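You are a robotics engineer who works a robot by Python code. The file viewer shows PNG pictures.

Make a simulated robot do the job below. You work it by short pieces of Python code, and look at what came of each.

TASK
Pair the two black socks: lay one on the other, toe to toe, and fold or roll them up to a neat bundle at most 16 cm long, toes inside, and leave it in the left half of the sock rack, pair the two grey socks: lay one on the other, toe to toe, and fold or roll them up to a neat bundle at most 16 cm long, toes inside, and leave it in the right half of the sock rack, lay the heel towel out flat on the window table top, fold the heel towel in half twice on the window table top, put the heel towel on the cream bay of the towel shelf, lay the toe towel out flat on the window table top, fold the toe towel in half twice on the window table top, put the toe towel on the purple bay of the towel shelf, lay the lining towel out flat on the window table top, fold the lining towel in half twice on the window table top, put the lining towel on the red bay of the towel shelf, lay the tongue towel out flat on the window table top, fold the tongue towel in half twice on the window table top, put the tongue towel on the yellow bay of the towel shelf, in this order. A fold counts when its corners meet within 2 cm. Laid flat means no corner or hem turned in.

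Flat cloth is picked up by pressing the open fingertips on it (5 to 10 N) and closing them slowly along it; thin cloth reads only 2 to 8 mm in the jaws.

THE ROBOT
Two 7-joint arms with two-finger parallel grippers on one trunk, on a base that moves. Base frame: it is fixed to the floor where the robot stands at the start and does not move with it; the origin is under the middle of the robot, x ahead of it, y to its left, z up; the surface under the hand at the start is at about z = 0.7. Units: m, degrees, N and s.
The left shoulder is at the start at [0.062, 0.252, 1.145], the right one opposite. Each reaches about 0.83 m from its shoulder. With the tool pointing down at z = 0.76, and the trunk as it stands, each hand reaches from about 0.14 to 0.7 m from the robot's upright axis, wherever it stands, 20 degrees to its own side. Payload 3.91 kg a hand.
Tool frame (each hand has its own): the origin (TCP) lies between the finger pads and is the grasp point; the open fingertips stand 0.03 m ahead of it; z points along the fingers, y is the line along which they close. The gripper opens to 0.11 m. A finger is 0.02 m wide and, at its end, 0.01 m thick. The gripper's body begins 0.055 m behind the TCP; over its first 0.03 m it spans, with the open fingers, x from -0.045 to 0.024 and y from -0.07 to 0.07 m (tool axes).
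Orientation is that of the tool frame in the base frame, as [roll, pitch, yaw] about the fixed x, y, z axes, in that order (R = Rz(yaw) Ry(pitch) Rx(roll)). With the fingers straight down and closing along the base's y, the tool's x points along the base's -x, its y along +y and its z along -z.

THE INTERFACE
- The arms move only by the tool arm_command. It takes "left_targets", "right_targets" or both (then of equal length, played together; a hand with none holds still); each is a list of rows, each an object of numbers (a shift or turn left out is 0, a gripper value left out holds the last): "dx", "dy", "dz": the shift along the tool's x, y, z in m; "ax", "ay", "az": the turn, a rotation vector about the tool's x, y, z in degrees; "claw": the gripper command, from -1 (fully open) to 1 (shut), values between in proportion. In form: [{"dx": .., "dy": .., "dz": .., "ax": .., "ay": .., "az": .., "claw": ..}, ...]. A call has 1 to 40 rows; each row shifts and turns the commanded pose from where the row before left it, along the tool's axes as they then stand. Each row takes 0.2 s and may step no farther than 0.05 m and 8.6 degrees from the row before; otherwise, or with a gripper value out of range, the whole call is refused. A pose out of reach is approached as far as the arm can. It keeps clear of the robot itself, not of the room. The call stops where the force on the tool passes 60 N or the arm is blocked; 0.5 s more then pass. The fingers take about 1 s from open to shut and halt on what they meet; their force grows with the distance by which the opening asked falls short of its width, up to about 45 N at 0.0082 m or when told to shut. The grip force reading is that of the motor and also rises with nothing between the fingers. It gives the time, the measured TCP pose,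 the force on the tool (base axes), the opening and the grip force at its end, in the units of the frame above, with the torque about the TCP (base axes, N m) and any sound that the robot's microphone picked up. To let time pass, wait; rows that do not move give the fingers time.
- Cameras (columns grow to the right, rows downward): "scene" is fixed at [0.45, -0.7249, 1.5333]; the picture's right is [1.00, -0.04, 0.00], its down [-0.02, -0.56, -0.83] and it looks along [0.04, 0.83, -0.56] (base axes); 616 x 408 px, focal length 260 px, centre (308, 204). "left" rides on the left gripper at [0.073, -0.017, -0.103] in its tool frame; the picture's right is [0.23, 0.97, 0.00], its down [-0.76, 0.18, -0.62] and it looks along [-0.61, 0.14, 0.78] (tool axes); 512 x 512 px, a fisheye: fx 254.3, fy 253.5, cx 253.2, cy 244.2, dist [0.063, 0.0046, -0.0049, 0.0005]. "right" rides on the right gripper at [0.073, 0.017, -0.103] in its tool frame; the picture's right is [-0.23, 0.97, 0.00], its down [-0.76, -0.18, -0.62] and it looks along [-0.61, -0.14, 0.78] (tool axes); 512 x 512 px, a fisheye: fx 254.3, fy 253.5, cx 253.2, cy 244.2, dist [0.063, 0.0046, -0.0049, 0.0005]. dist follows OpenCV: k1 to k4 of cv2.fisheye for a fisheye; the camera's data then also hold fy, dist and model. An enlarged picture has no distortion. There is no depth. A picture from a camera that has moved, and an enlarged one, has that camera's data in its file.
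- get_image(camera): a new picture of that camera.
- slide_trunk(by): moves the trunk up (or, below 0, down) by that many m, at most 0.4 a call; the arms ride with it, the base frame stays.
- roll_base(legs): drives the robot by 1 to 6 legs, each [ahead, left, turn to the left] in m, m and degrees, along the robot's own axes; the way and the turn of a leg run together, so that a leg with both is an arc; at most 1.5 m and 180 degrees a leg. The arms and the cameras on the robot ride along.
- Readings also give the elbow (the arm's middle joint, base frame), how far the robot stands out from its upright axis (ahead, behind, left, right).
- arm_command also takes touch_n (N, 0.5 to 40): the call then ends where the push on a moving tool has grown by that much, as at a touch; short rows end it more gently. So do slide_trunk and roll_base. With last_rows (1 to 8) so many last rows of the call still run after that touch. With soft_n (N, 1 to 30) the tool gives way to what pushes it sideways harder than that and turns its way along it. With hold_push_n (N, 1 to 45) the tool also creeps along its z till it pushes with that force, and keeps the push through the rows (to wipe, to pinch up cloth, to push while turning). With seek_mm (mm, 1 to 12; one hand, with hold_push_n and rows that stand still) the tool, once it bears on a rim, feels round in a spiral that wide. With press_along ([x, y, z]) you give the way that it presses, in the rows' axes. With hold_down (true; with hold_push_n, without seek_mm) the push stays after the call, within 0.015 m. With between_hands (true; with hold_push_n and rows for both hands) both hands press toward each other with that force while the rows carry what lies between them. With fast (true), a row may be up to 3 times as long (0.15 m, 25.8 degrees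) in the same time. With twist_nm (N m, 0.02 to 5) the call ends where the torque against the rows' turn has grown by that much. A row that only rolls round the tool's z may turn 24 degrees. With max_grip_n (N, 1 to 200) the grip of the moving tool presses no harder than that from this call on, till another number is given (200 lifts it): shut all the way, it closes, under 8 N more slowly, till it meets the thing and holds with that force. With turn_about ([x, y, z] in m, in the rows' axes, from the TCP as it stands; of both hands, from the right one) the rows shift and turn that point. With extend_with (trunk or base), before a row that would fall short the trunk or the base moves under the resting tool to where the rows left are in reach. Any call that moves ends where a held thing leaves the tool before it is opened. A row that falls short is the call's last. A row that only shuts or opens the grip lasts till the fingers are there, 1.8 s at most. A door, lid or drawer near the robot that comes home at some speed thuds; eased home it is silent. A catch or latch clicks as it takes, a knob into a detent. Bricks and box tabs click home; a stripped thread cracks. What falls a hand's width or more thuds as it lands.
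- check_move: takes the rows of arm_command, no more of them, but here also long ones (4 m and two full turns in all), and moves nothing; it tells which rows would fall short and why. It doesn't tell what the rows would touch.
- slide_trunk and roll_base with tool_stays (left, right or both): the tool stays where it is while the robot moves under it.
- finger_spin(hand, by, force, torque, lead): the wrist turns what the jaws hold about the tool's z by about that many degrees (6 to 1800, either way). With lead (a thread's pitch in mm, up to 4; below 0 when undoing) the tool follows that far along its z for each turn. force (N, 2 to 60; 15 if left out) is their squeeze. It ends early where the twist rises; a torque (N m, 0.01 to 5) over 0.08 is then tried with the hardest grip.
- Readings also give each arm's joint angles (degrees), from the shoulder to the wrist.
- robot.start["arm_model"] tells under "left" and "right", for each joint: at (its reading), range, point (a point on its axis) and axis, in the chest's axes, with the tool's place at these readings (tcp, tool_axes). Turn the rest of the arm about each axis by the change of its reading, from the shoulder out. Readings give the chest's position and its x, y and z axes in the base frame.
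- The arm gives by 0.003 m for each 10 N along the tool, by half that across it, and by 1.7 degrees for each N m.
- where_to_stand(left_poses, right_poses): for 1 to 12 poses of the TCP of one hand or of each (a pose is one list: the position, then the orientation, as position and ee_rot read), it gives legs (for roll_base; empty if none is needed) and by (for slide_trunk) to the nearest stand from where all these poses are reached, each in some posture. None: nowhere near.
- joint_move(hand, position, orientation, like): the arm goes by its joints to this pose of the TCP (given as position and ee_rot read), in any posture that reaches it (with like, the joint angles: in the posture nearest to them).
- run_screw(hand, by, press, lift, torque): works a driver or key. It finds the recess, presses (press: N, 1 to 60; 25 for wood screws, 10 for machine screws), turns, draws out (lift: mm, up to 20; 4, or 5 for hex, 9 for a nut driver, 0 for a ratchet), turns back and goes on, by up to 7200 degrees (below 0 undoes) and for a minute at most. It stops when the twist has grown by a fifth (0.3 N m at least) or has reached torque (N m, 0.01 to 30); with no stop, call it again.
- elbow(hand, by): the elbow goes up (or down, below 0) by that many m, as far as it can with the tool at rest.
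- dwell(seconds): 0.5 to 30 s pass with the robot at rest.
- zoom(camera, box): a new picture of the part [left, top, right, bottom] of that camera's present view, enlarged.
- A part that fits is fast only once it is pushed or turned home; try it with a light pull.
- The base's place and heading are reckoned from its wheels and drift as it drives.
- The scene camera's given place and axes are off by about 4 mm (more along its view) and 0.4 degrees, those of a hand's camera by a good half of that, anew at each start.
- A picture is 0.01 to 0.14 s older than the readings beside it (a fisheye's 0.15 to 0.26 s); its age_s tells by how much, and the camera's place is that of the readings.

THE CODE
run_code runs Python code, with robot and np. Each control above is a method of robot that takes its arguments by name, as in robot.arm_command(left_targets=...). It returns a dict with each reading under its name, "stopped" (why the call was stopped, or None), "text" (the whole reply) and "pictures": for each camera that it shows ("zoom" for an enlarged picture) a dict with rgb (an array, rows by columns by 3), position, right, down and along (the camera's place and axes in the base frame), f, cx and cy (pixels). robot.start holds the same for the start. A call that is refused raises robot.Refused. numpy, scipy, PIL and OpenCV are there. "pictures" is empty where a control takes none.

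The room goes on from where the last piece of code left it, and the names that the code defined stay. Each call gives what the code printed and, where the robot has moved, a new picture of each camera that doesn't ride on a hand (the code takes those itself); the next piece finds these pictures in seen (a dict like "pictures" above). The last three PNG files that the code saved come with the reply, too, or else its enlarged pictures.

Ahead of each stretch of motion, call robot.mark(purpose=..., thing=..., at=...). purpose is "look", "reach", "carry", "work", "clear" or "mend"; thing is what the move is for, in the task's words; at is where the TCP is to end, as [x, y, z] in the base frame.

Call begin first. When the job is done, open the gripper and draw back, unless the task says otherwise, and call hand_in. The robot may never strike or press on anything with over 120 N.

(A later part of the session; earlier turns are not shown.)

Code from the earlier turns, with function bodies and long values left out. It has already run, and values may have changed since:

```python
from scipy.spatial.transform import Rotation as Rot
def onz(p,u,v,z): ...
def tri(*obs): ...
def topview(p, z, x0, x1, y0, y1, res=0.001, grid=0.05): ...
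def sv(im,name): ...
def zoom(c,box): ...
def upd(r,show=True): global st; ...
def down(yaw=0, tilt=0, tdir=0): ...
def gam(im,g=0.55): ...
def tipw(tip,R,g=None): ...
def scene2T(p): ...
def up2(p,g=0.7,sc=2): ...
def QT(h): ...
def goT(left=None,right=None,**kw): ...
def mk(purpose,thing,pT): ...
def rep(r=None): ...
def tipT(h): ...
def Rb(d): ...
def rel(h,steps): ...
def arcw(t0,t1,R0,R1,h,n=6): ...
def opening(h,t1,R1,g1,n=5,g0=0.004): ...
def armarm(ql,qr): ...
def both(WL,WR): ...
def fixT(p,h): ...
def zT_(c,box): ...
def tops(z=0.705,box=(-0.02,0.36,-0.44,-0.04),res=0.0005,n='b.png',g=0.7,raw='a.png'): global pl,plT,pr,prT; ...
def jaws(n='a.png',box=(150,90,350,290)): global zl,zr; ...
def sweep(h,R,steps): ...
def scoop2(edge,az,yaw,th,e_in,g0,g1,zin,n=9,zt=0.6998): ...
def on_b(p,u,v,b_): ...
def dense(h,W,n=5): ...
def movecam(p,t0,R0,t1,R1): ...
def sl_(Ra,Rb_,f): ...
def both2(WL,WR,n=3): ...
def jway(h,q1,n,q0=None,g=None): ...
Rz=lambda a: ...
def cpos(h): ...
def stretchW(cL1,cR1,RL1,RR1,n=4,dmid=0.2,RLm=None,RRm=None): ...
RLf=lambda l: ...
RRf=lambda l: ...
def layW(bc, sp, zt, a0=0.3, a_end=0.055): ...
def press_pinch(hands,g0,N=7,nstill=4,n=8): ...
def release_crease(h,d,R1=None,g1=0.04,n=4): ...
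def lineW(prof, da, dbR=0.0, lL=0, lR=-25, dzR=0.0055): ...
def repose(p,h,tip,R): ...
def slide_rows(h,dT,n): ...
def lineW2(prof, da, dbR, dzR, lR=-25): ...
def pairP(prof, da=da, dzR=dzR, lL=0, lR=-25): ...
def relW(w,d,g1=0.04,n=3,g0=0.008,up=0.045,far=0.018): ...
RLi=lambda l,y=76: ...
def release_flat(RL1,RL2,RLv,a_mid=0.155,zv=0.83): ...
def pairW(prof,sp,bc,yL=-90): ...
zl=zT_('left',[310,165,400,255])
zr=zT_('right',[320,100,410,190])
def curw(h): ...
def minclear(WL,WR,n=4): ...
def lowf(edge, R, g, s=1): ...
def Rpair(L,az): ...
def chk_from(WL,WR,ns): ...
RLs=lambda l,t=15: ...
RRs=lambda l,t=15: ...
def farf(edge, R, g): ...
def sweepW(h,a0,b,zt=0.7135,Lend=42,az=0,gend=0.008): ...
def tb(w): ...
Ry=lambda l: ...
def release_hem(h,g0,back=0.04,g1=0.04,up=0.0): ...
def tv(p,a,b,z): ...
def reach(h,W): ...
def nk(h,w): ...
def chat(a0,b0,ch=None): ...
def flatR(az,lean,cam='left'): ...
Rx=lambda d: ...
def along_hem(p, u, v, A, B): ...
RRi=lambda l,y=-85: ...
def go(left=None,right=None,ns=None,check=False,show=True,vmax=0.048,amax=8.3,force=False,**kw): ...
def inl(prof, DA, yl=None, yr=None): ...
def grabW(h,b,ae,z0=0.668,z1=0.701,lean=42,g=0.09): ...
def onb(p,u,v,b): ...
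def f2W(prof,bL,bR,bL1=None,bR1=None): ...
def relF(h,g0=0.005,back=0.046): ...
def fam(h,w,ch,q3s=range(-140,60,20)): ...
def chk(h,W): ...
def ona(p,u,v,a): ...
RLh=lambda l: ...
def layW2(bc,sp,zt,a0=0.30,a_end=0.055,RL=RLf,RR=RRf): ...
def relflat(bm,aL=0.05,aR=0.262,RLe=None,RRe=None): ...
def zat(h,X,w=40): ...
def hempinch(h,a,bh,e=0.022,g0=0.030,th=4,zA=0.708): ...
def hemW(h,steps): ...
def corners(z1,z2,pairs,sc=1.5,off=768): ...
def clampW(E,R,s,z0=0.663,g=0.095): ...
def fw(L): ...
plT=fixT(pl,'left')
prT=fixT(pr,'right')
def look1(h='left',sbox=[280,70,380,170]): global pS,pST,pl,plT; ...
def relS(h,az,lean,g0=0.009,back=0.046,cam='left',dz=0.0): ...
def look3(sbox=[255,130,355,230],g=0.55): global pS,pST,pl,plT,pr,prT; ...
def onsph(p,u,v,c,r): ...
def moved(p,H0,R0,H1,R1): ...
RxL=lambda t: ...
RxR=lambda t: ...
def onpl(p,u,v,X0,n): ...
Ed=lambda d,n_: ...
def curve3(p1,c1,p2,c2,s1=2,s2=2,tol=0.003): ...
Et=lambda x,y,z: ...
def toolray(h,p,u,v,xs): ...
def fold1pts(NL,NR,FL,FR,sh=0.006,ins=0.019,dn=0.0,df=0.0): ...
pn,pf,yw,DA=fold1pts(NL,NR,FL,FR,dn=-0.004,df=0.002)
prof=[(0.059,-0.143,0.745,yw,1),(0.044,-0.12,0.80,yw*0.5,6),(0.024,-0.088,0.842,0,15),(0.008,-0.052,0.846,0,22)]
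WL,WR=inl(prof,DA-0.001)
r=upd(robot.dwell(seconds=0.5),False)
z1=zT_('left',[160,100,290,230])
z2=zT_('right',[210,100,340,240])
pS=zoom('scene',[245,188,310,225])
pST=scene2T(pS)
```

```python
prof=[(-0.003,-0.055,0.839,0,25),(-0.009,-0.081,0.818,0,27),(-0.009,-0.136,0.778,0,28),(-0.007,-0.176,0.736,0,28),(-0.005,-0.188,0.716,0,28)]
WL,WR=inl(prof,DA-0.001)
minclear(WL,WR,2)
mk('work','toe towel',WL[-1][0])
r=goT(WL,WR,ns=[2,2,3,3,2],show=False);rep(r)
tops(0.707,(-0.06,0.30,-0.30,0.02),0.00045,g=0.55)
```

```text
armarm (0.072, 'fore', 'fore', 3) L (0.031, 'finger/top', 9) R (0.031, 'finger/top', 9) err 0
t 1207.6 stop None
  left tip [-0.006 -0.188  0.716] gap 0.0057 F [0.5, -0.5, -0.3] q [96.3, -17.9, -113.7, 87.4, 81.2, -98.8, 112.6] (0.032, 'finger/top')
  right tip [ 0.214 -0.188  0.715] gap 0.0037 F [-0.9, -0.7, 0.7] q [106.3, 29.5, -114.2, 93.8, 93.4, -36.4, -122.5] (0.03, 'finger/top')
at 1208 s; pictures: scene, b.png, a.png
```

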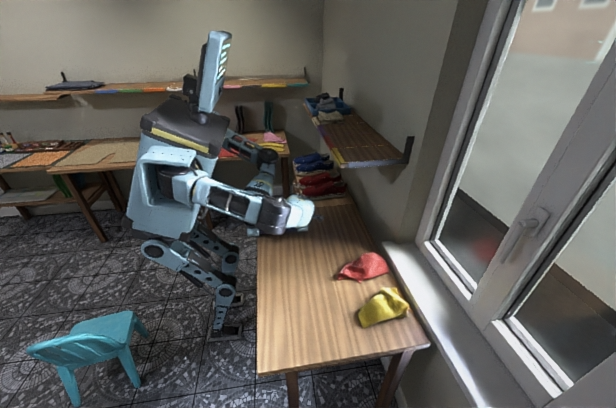

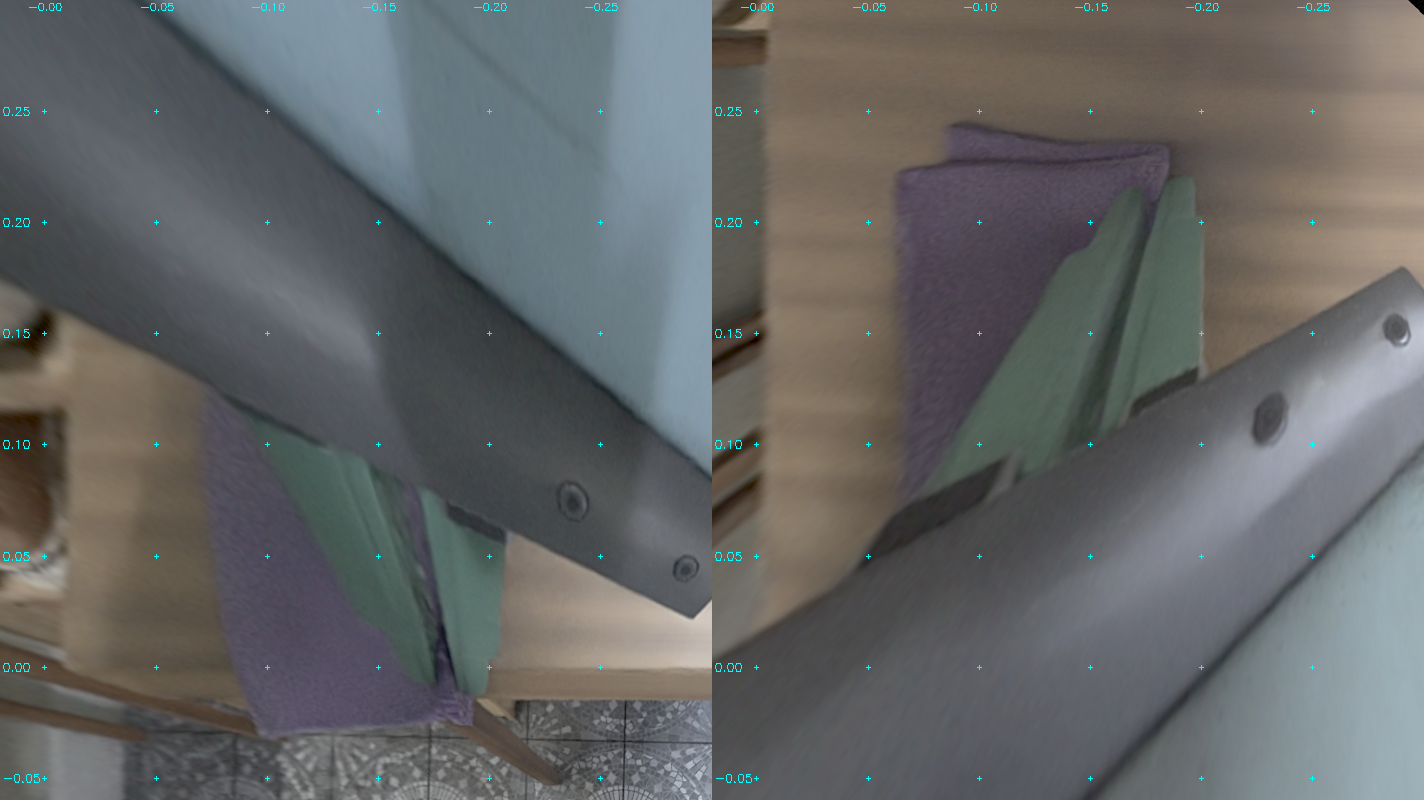

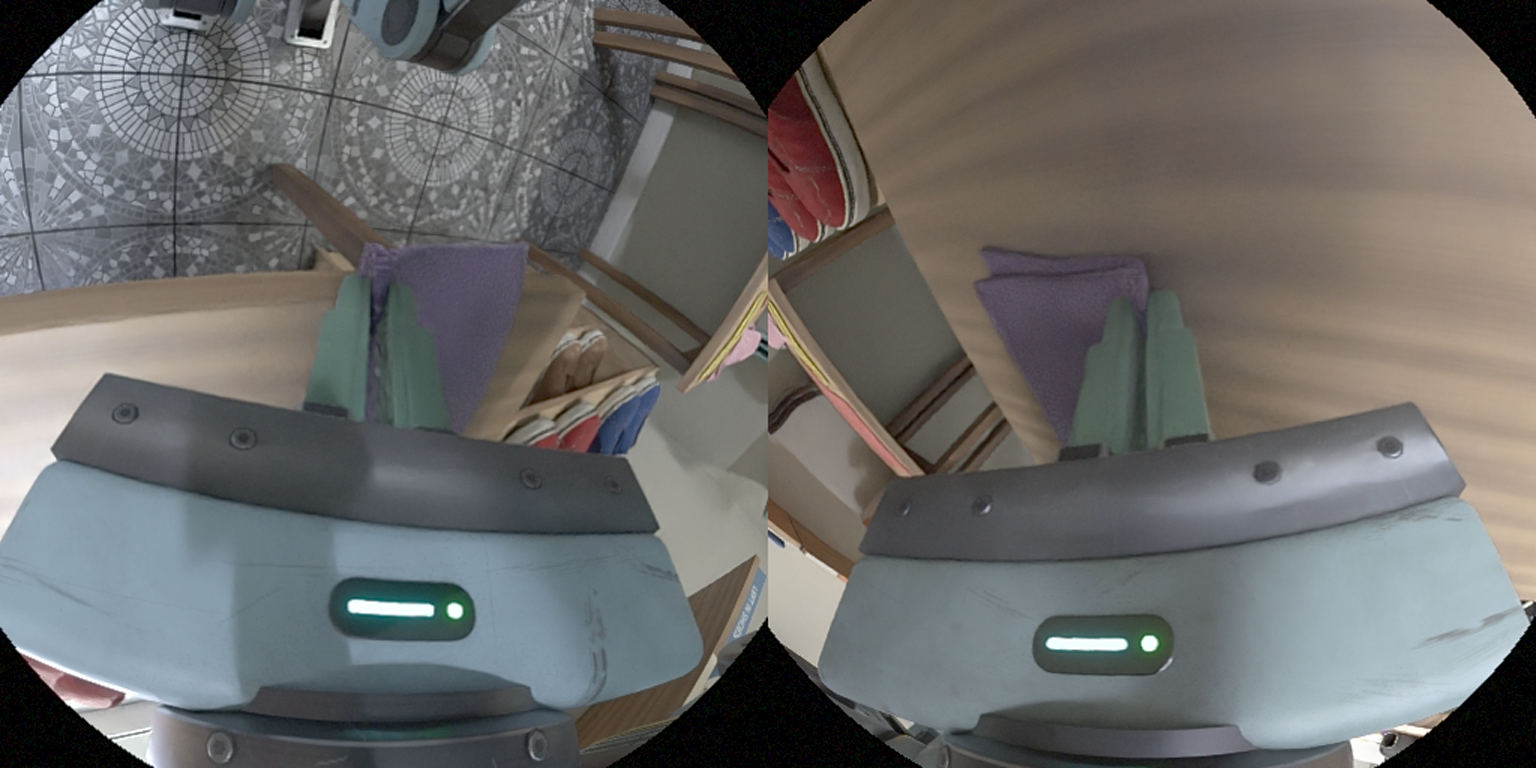

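```python
z1=zT_('left',[220,130,380,290]);z2=zT_('right',[120,130,280,290]);sv(np.hstack([up2(z1,0.5,1.5),up2(z2,0.5,1.5)]),'a.png')
pS=zoom('scene',[245,200,320,250]);pST=scene2T(pS);sv(up2(pS,0.45,1.5),'b.png');print(z1['position'],z2['position'])
```

```text
[-0.07599267 -0.26305484  0.8283208 ] [ 0.2895902  -0.26441121  0.82327665]
at 1208 s; pictures: a.png, b.png
```

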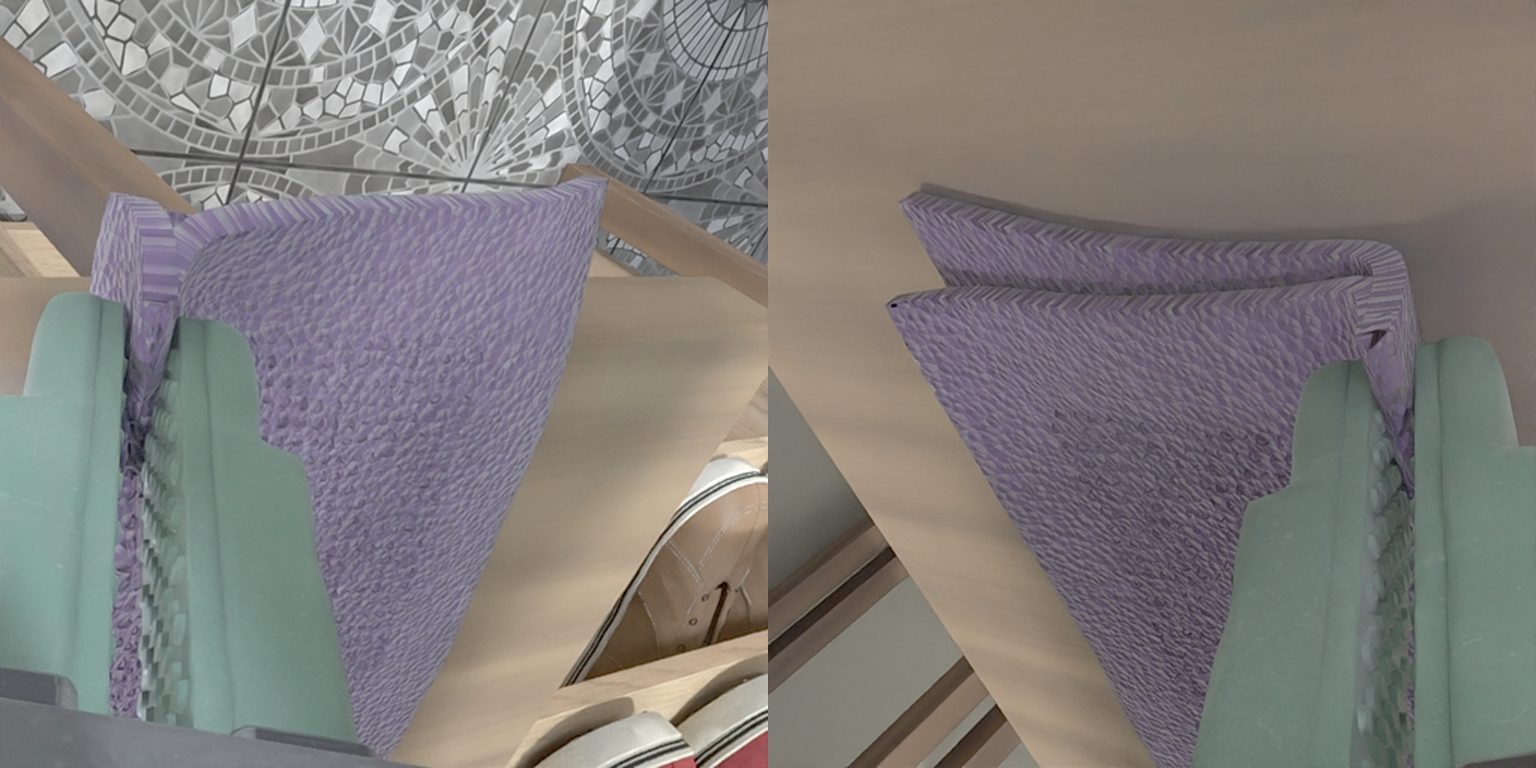

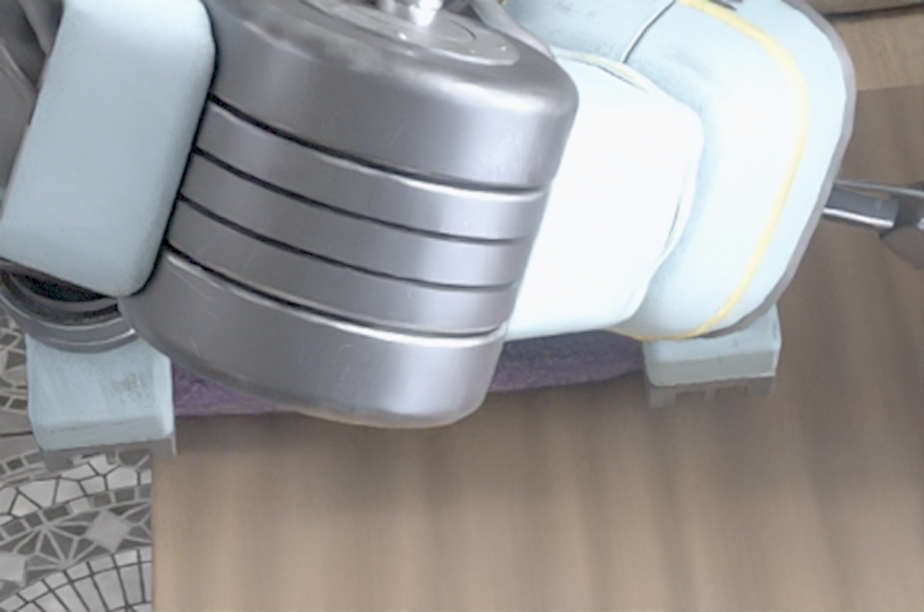

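```python
WL=relW(curw('left'),(0,-1,0));WR=relW(curw('right'),(0,-1,0))
mk('clear','toe towel',WL[-1][0])
r=goT(WL,WR,ns=[1,1,1,2],show=False)
WL=[tipw((0.0,-0.17,0.775),Rot.from_euler('x',14,degrees=True)*down(0)),tipw((0.012,-0.115,0.772),down(0),0.03)]
WR=[tipw((0.212,-0.17,0.775),Rot.from_euler('x',14,degrees=True)*down(180)),tipw((0.212,-0.115,0.772),down(180),0.03)]
minclear(WL,WR,2)
mk('reach','toe towel',WL[-1][0])
r=goT(WL,WR,ns=[2,3],show=False);rep(r)
tops(0.707,(-0.06,0.30,-0.30,0.02),0.00045,g=0.55)
pS=zoom('scene',[245,200,320,250]);pST=scene2T(pS);sv(up2(pS,0.45,2),'c.png')
```

```text
armarm (0.071, 'fore', 'fore', 3) L (0.088, 'finger/top', 0) R (0.087, 'finger/top', 0) err 0
t 1210.8 stop None
  left tip [ 0.012 -0.116  0.771] gap 0.0299 F [-0.1, 0.2, 0.1] q [99.6, 15.0, -103.5, 126.6, 65.3, -86.4, 115.3] (0.102, 'finger/top')
  right tip [ 0.212 -0.115  0.772] gap 0.0298 F [-0.3, -0.9, 0.4] q [119.0, 2.9, -116.9, 84.6, 94.8, -63.5, -101.1] (0.1, 'fore/shelf')
at 1211 s; pictures: scene, b.png, a.png, c.png
```

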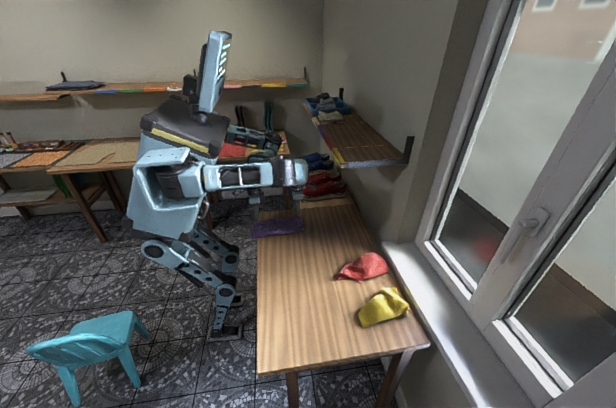

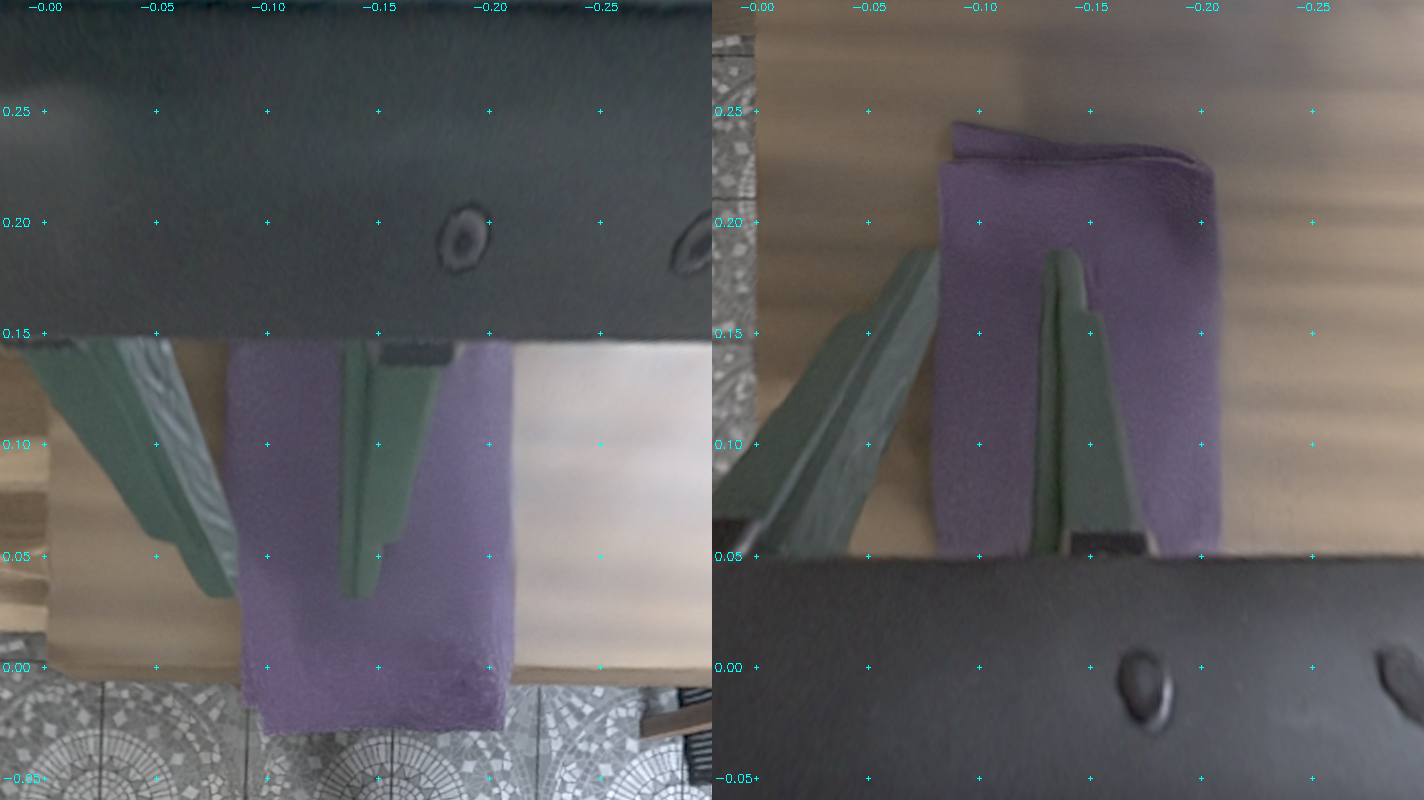

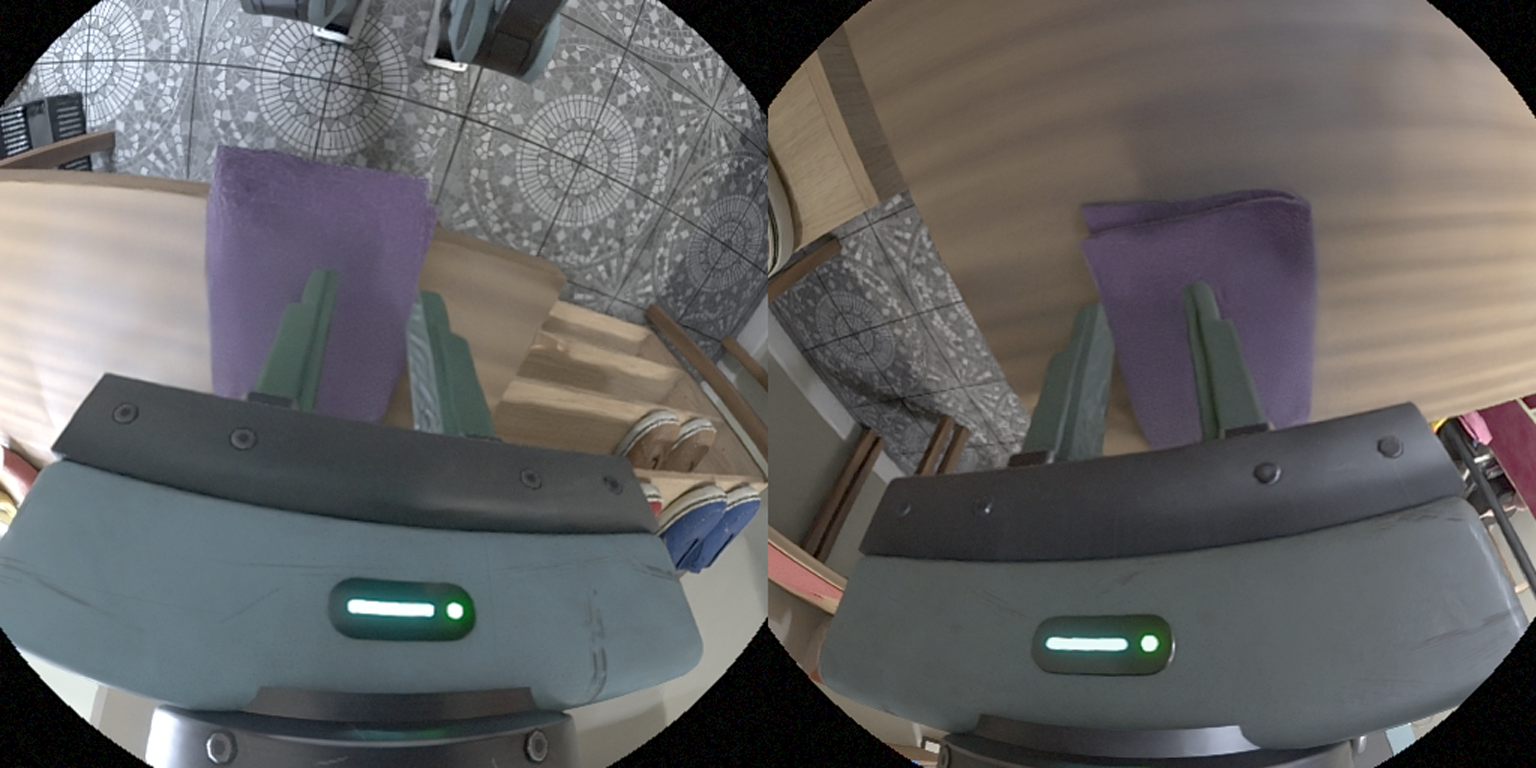

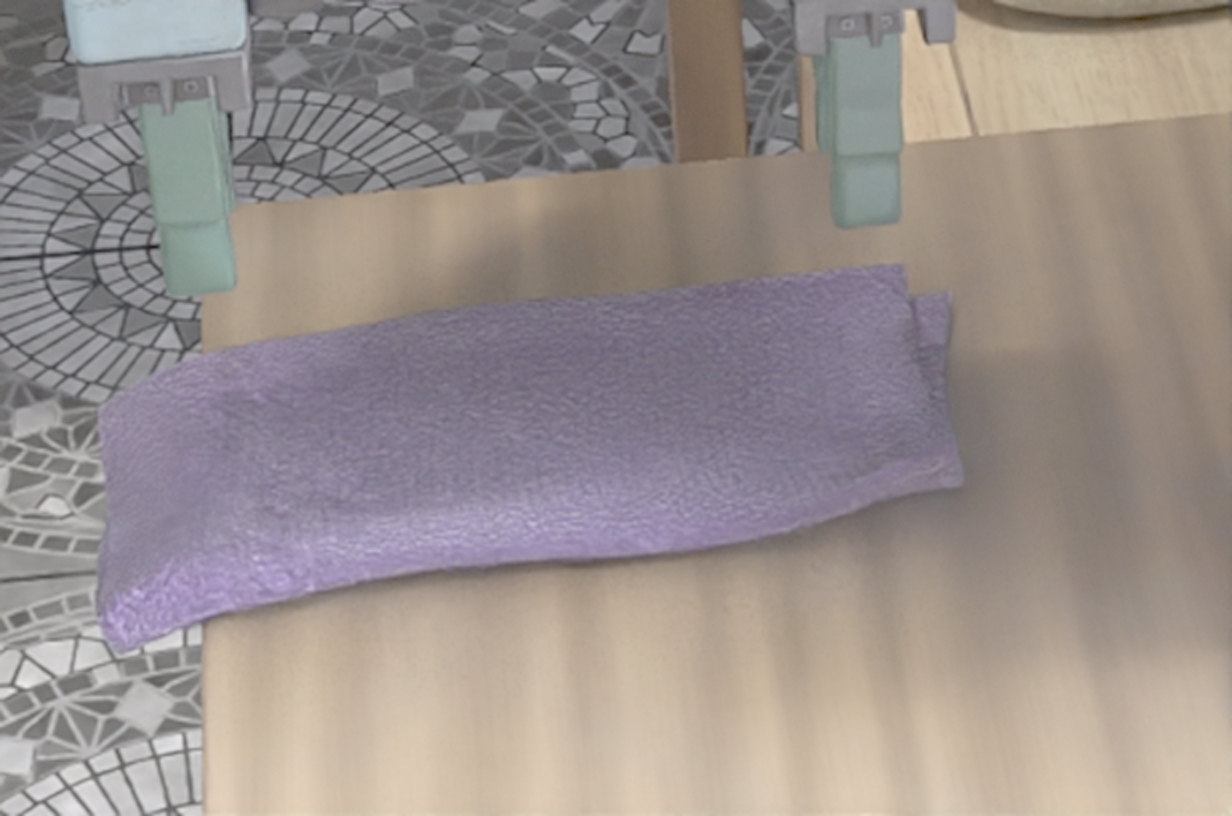

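```python
z1=zat('left',(-0.02,-0.095,0.70),35);z2=zat('right',(0.235,-0.087,0.71),35);sv(np.hstack([up2(z1,0.5,1.5),up2(z2,0.5,1.5)]),'a.png')
print(tri((prT,(1085-768)/1.5,241/1.5),(pST,905/2,267/2)),tri((prT,(1082-768)/1.5,206/1.5),(pST,949/2,293/2)),tri((plT,430/1.5,181/1.5),(pST,100/2,410/2)))
print(tri((prT,(1311-768)/1.5,203/1.5),(pST,963/2,480/2)),tri((plT,220/1.5,148/1.5),(pST,120/2,650/2)))
print(z1['position'],z2['position'])
```

```text
(array([ 0.2245, -0.0843,  0.7073]), [0.0012, 0.0012]) (array([ 0.2397, -0.0855,  0.6955]), [0.0023, 0.0023]) (array([-0.0315, -0.0961,  0.6927]), [0.0041, 0.0041])
(array([ 0.2253, -0.2031,  0.7156]), [0.0003, 0.0003]) (array([-0.0257, -0.211 ,  0.6911]), [0.0016, 0.0016])
[-0.06185993 -0.13088632  0.90450454] [ 0.28658462 -0.13306671  0.90138642]
at 1211 s; pictures: a.png
```

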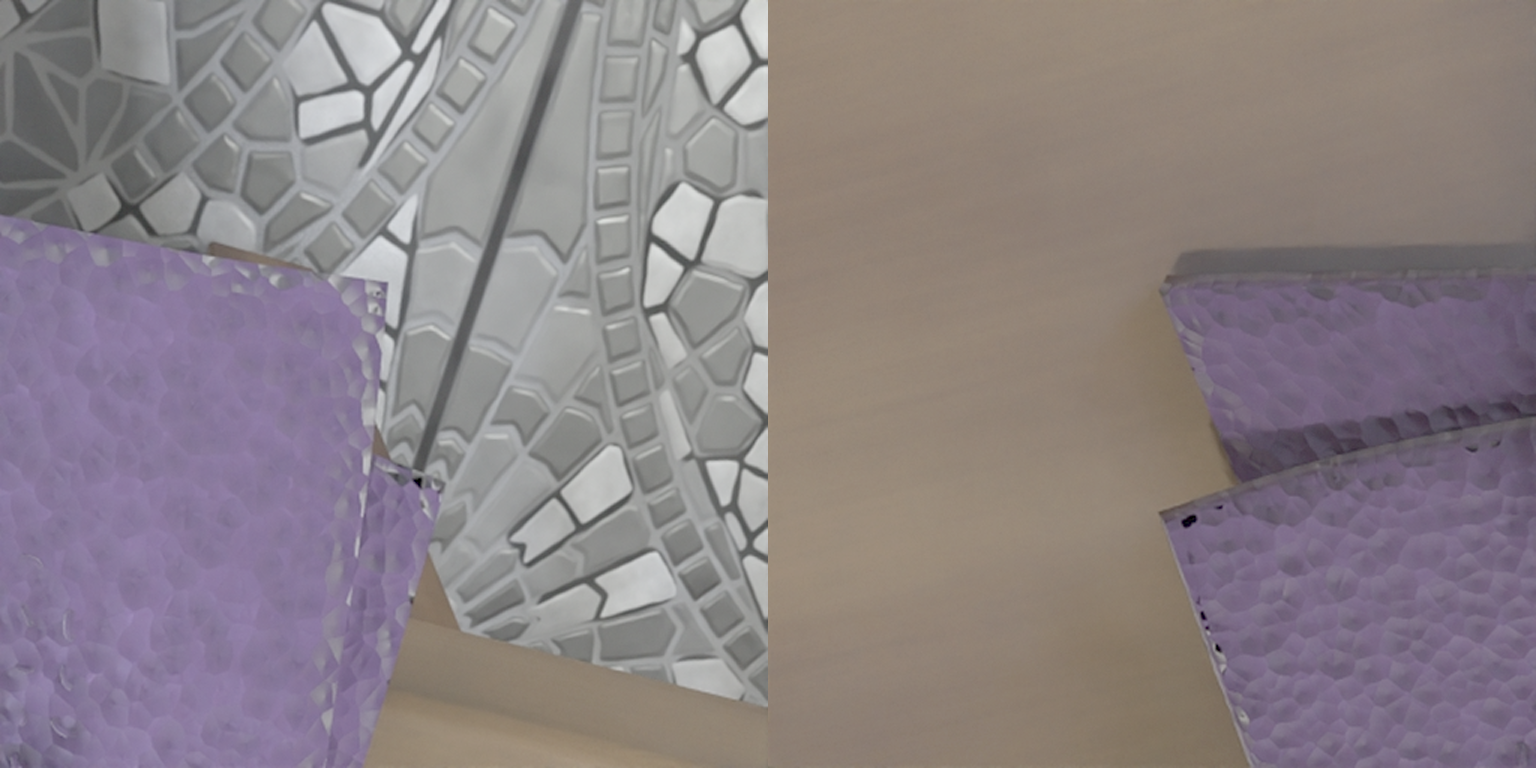

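```python
print('top near',[onz(z1,u/1.5,v/1.5,z).round(4) for u,v,z in[(387,285,0.702),(362,560,0.71),(335,760,0.711)]])
print('bot near',[onz(z1,u/1.5,v/1.5,z).round(4) for u,v,z in[(443,485,0.697),(410,620,0.704),(368,760,0.704)]])
print('top far',[onz(z2,(u-768)/1.5,v/1.5,z).round(4) for u,v,z in[(1160,515,0.716),(1248,760,0.713)]],'bot far',onz(z2,(1161-768)/1.5,288/1.5,0.7045).round(4))
z3=zat('left',(0.03,-0.09,0.708),30);z4=zat('right',(0.2,-0.086,0.708),30);sv(np.hstack([up2(z3,0.5,1.5),up2(z4,0.5,1.5)]),'a.png')
sv(np.hstack([gam(topview(z3,0.71,0.0,0.06,-0.12,-0.06,res=0.0001,grid=0.01),0.5),gam(topview(z4,0.712,0.17,0.23,-0.12,-0.06,res=0.0001,grid=0.01),0.5)][:2]) if False else np.hstack([gam(topview(z3,0.71,0.0,0.06,-0.12,-0.06,res=0.0001,grid=0.01),0.5)[:598,:598],gam(topview(z4,0.712,0.17,0.23,-0.12,-0.06,res=0.0001,grid=0.01),0.5)[:598,:598]]),'b.png')
```

```text
top near [array([-0.0302, -0.0967,  0.702 ]), array([-0.0113, -0.0937,  0.71  ]), array([ 0.0052, -0.091 ,  0.711 ])]
bot near [array([-0.0156, -0.0862,  0.697 ]), array([-0.0058, -0.0869,  0.704 ]), array([ 0.007 , -0.0866,  0.704 ])]
top far [array([ 0.2295, -0.0842,  0.716 ]), array([ 0.2068, -0.0837,  0.713 ])] bot far [ 0.2432 -0.0874  0.7045]
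at 1211 s; pictures: a.png, b.png
```

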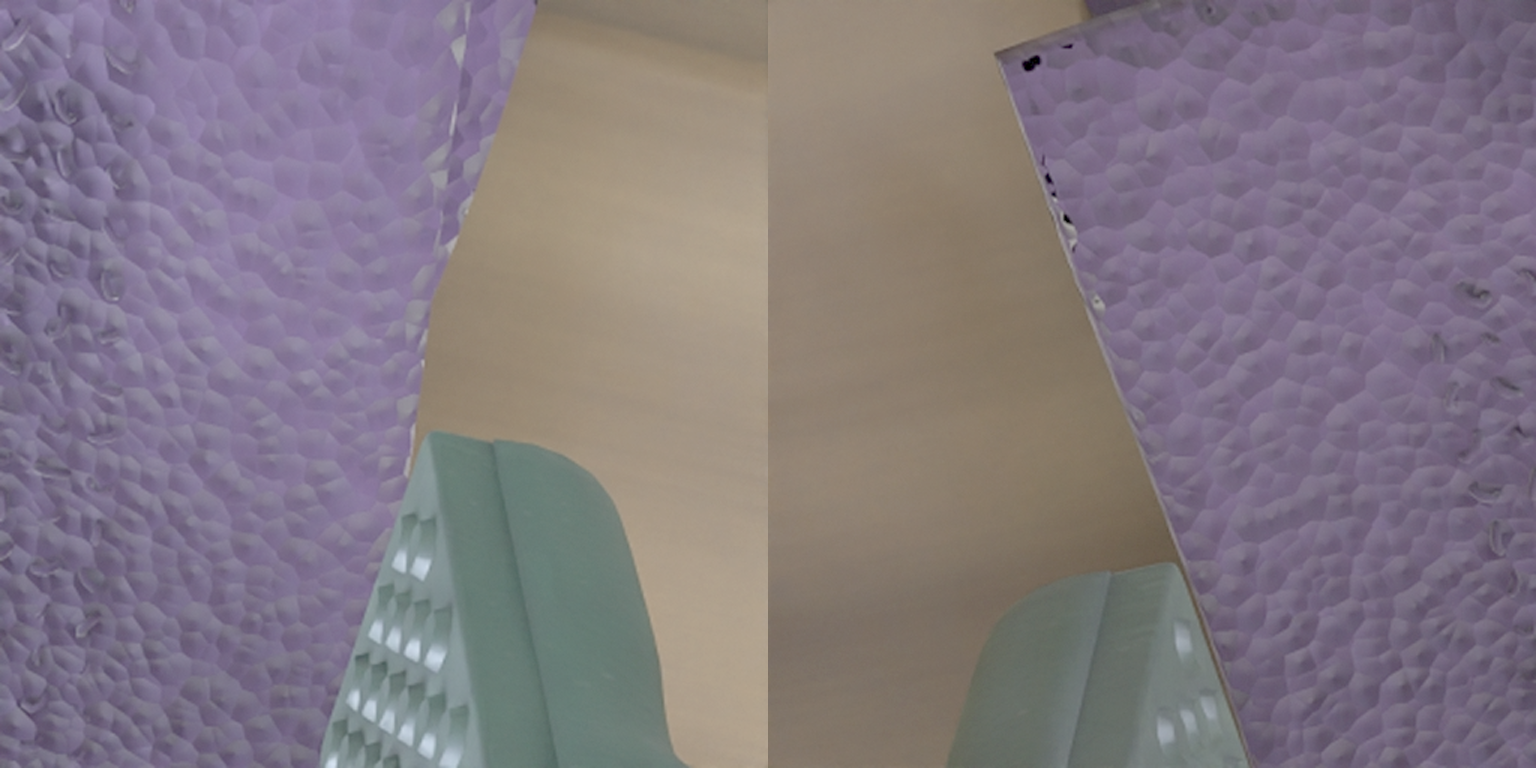

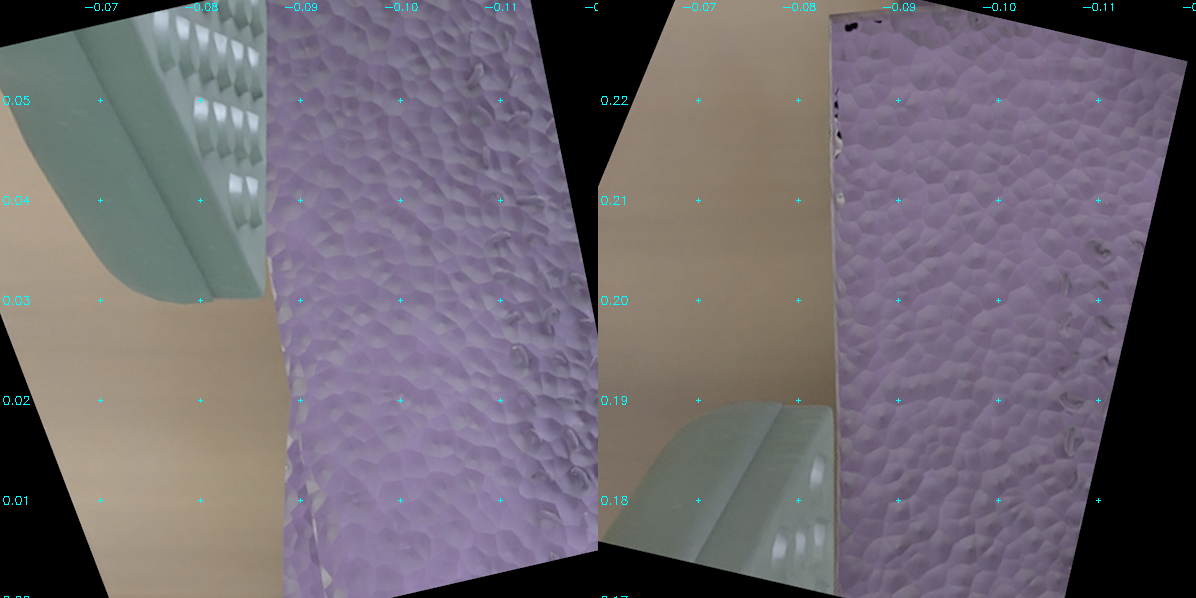

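```python
pL,cL=hempinch('left',0.021,-0.089);pR,cR=hempinch('right',0.205,-0.0835)
minclear(pL+cL[-1:],pR+cR[-1:],2)
mk('reach','toe towel',cL[-1][0])
r=goT(pL,pR,ns=[2,2],show=False);rep(r)
r=goT(cL,cR,ns=[1]*6+[2],show=False);rep(r)
jaws(box=(170,110,330,270))
```

```text
[-0.   -1.    0.07]
[-0.   -1.    0.07]
armarm (0.054, 'fore', 'fore', 1) L (0.034, 'finger/top', 3) R (0.035, 'finger/top', 3) err 0
t 1212.0 stop None
  left tip [ 0.021 -0.095  0.706] gap 0.0295 F [0.8, -0.4, 1.9] q [93.3, 21.6, -109.3, 123.0, 54.0, -76.9, 109.8] (0.034, 'finger/top')
  right tip [ 0.204 -0.091  0.707] gap 0.03 F [0.6, -0.2, 1.5] q [111.3, -5.9, -121.3, 72.9, 92.7, -62.8, -100.9] (0.034, 'finger/top')
t 1214.2 stop None
  left tip [ 0.022 -0.109  0.709] gap 0.0027 F [1.3, 0.4, 1.5] q [93.2, 19.4, -108.3, 121.4, 55.3, -77.5, 109.8] (0.036, 'finger/top')
  right tip [ 0.205 -0.104  0.709] gap 0.0028 F [-0.4, -0.2, 0.5] q [111.9, -3.8, -121.2, 75.0, 92.3, -62.6, -101.4] (0.036, 'finger/top')
at 1214 s; pictures: scene, a.png
```

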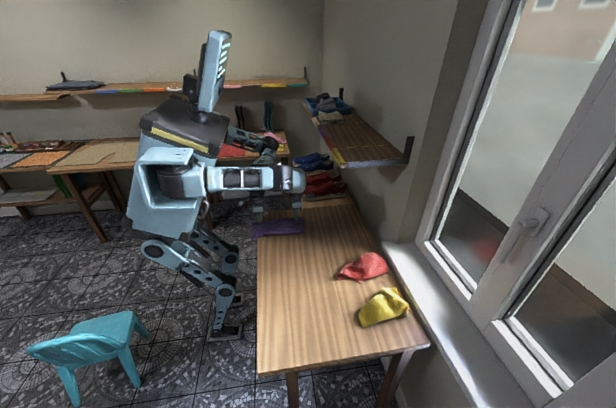

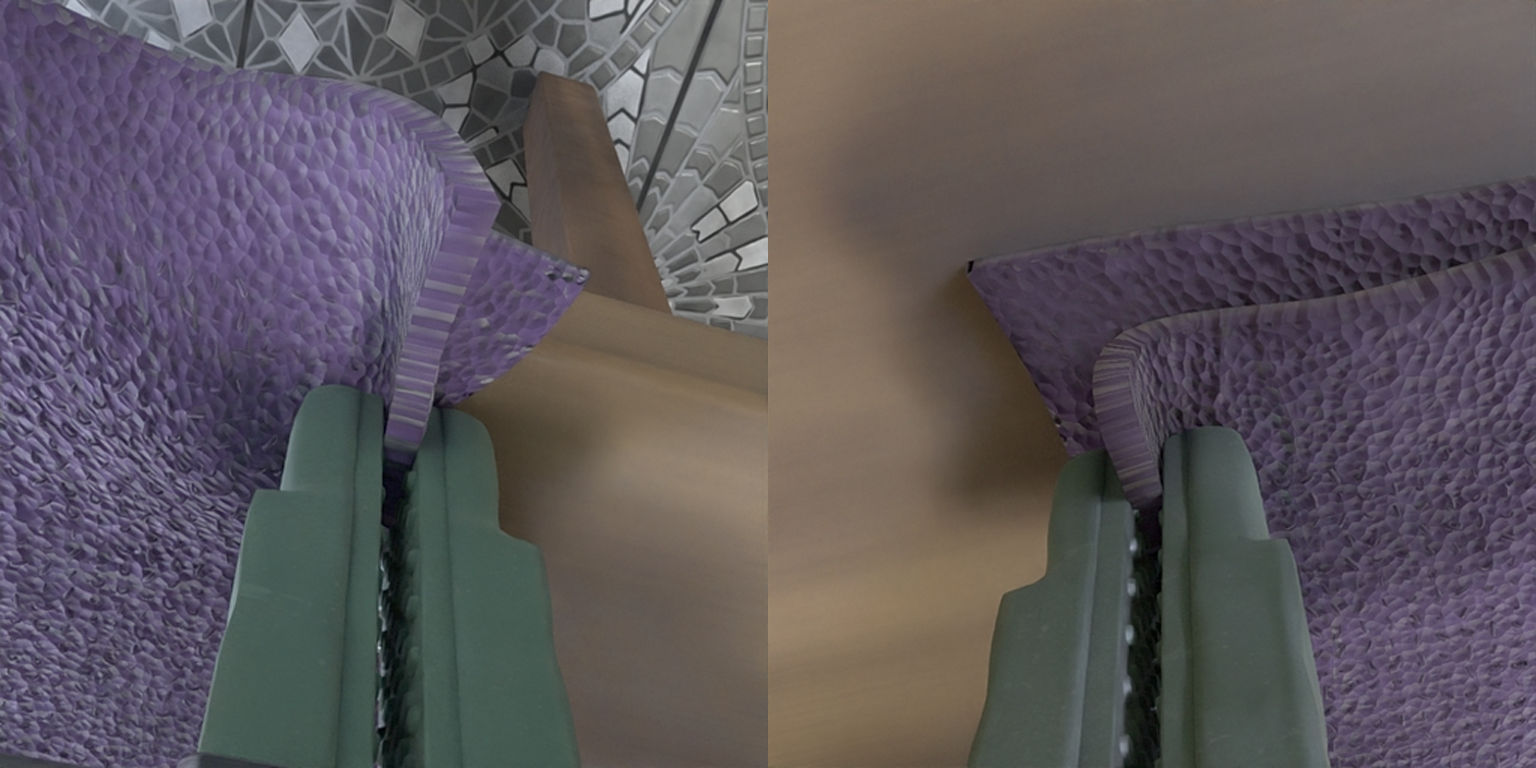

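```python
print([onz(zl,u/1.5,v/1.5,z).round(4) for u,v,z in[(590,272,0.70),(520,350,0.704),(465,397,0.705)]],[onz(zr,(u-768)/1.5,v/1.5,z).round(4) for u,v,z in[(967,265,0.7045),(1065,448,0.7045)]])
A0={h:tipT(h)+QT(h).apply([0,(-1 if h=='left' else 1)*0.0013,0]) for h in('left','right')}
def hemW2(h,steps):
    s=-1 if h=='left' else 1;A=A0[h]
    return [lowf([A[0]+da,A[1]+db,z],Rz(yw)*Rot.from_euler('x',-th,degrees=True)*down(0 if h=='left' else 180),0.0026,s)[:2]+(None,) for da,db,z,th,yw in steps]
WL=hemW2('left',[(0.002,0.0,0.724,9,0),(0.014,0.009,0.734,15,-3)]);WR=hemW2('right',[(0.002,-0.003,0.724,9,0),(0.014,-0.004,0.734,15,-3)])
minclear(WL,WR,2)
mk('work','toe towel',WL[-1][0])
r=goT(WL,WR,ns=[2,2],show=False);rep(r)
jaws(box=(150,90,350,270))
pS=zoom('scene',[245,205,315,250]);pST=scene2T(pS);sv(up2(pS,0.45,2),'c.png')
```

```text
[array([-0.0077, -0.0891,  0.7   ]), array([ 0.0031, -0.0953,  0.704 ]), array([ 0.0109, -0.1006,  0.705 ])] [array([ 0.2408, -0.0883,  0.7045]), array([ 0.2137, -0.093 ,  0.7045])]
armarm (0.055, 'fore', 'fore', 0) L (0.043, 'finger/top', 0) R (0.043, 'finger/top', 0) err 0
t 1215.5 stop None
  left tip [ 0.036 -0.1    0.734] gap 0.0027 F [0.6, -0.6, -0.5] q [95.7, 29.8, -106.4, 127.1, 55.5, -66.4, 101.5] (0.057, 'finger/top')
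  right tip [ 0.219 -0.107  0.733] gap 0.0026 F [-0.7, 0.3, 0.3] q [113.5, -10.9, -121.6, 65.5, 96.3, -75.0, -101.8] (0.056, 'finger/top')
at 1215 s; pictures: scene, a.png, c.png
```

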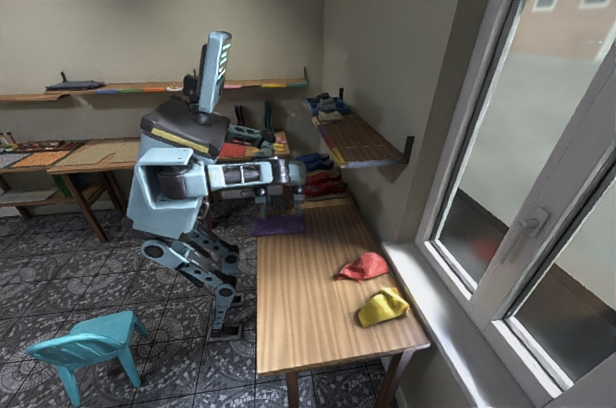

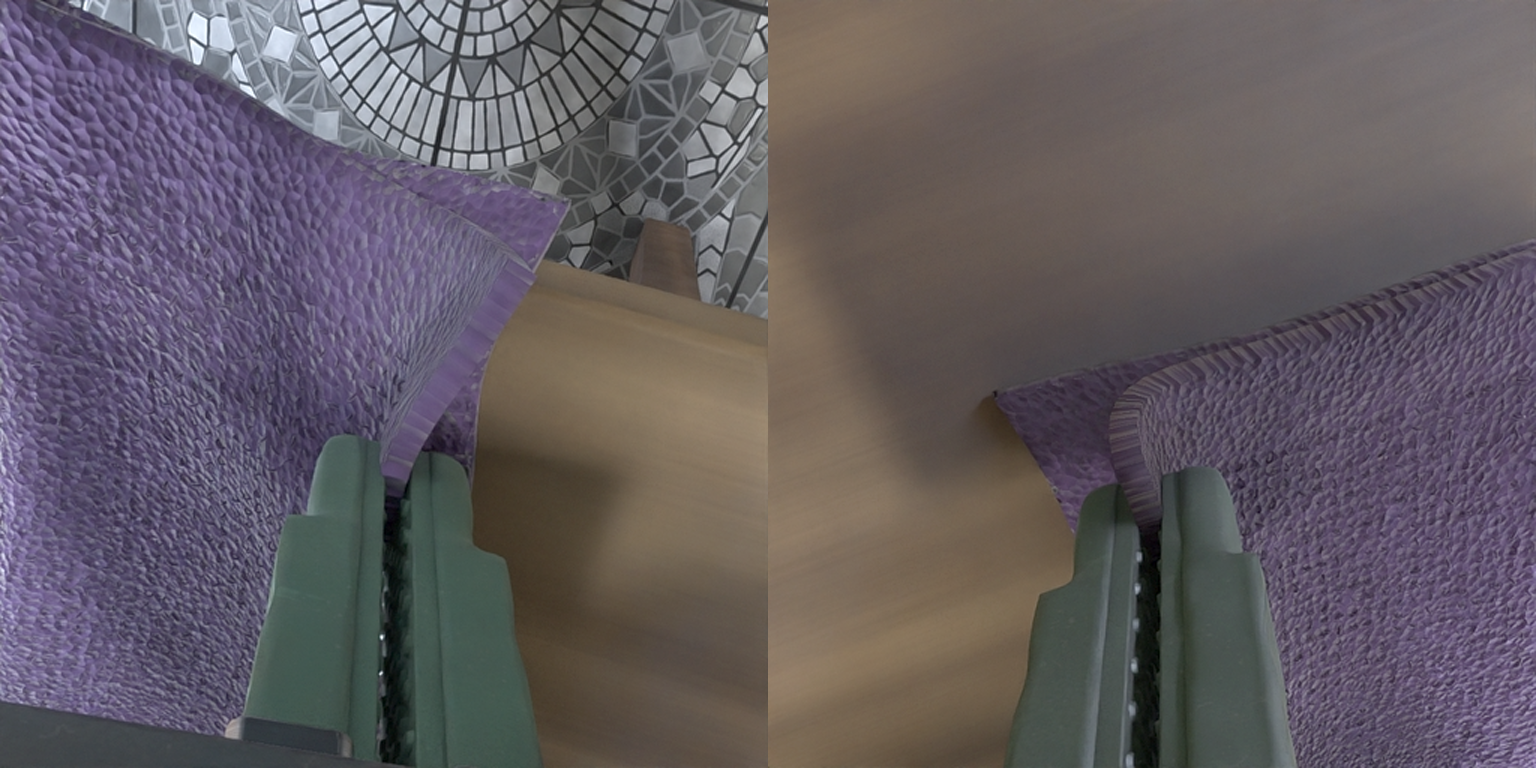

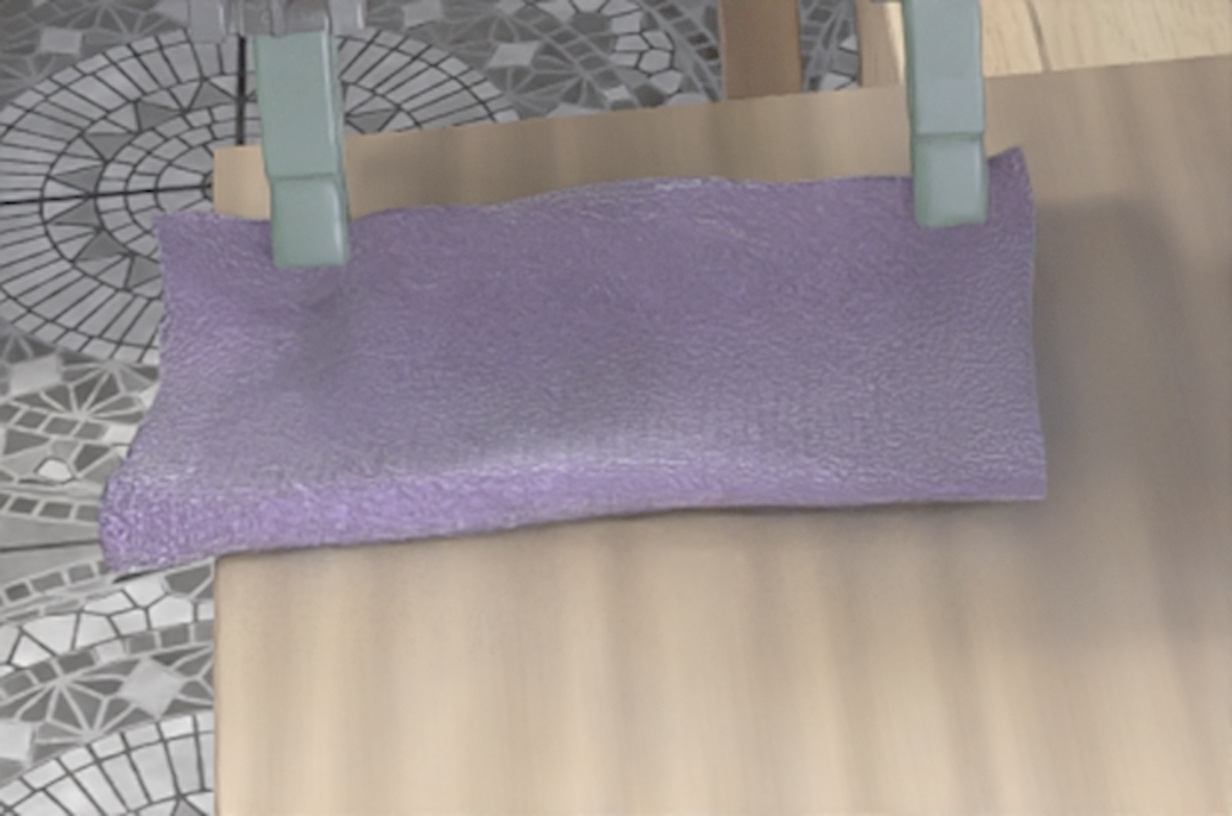

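```python
print('bot near',[onz(zl,u/1.5,v/1.5,z).round(4) for u,v,z in[(570,201,0.70),(490,345,0.704),(476,440,0.704)]])
print('bot far',[onz(zr,(u-768)/1.5,v/1.5,z).round(4) for u,v,z in[(993,393,0.7045),(1075,530,0.7045)]])
print('top near',tri((zl,520/1.5,265/1.5),(pST,158/2,215/2)),'top far',tri((zr,(1135-768)/1.5,490/1.5),(pST,1020/2,148/2)))
print(A0)
```

```text
bot near [array([-0.0125, -0.0832,  0.7   ]), array([ 0.0138, -0.0905,  0.704 ]), array([ 0.0329, -0.0886,  0.704 ])]
bot far [array([ 0.2413, -0.0873,  0.7045]), array([ 0.2076, -0.0919,  0.7045])]
top near (array([-0.0115, -0.0867,  0.7381]), [0.0032, 0.0032]) top far (array([ 0.2343, -0.1044,  0.7459]), [0.0016, 0.0016])
{'left': array([ 0.02243881, -0.11006711,  0.70925789]), 'right': array([ 0.20540968, -0.10578395,  0.70885229])}
at 1215 s; pictures: none, as the robot has not moved
```

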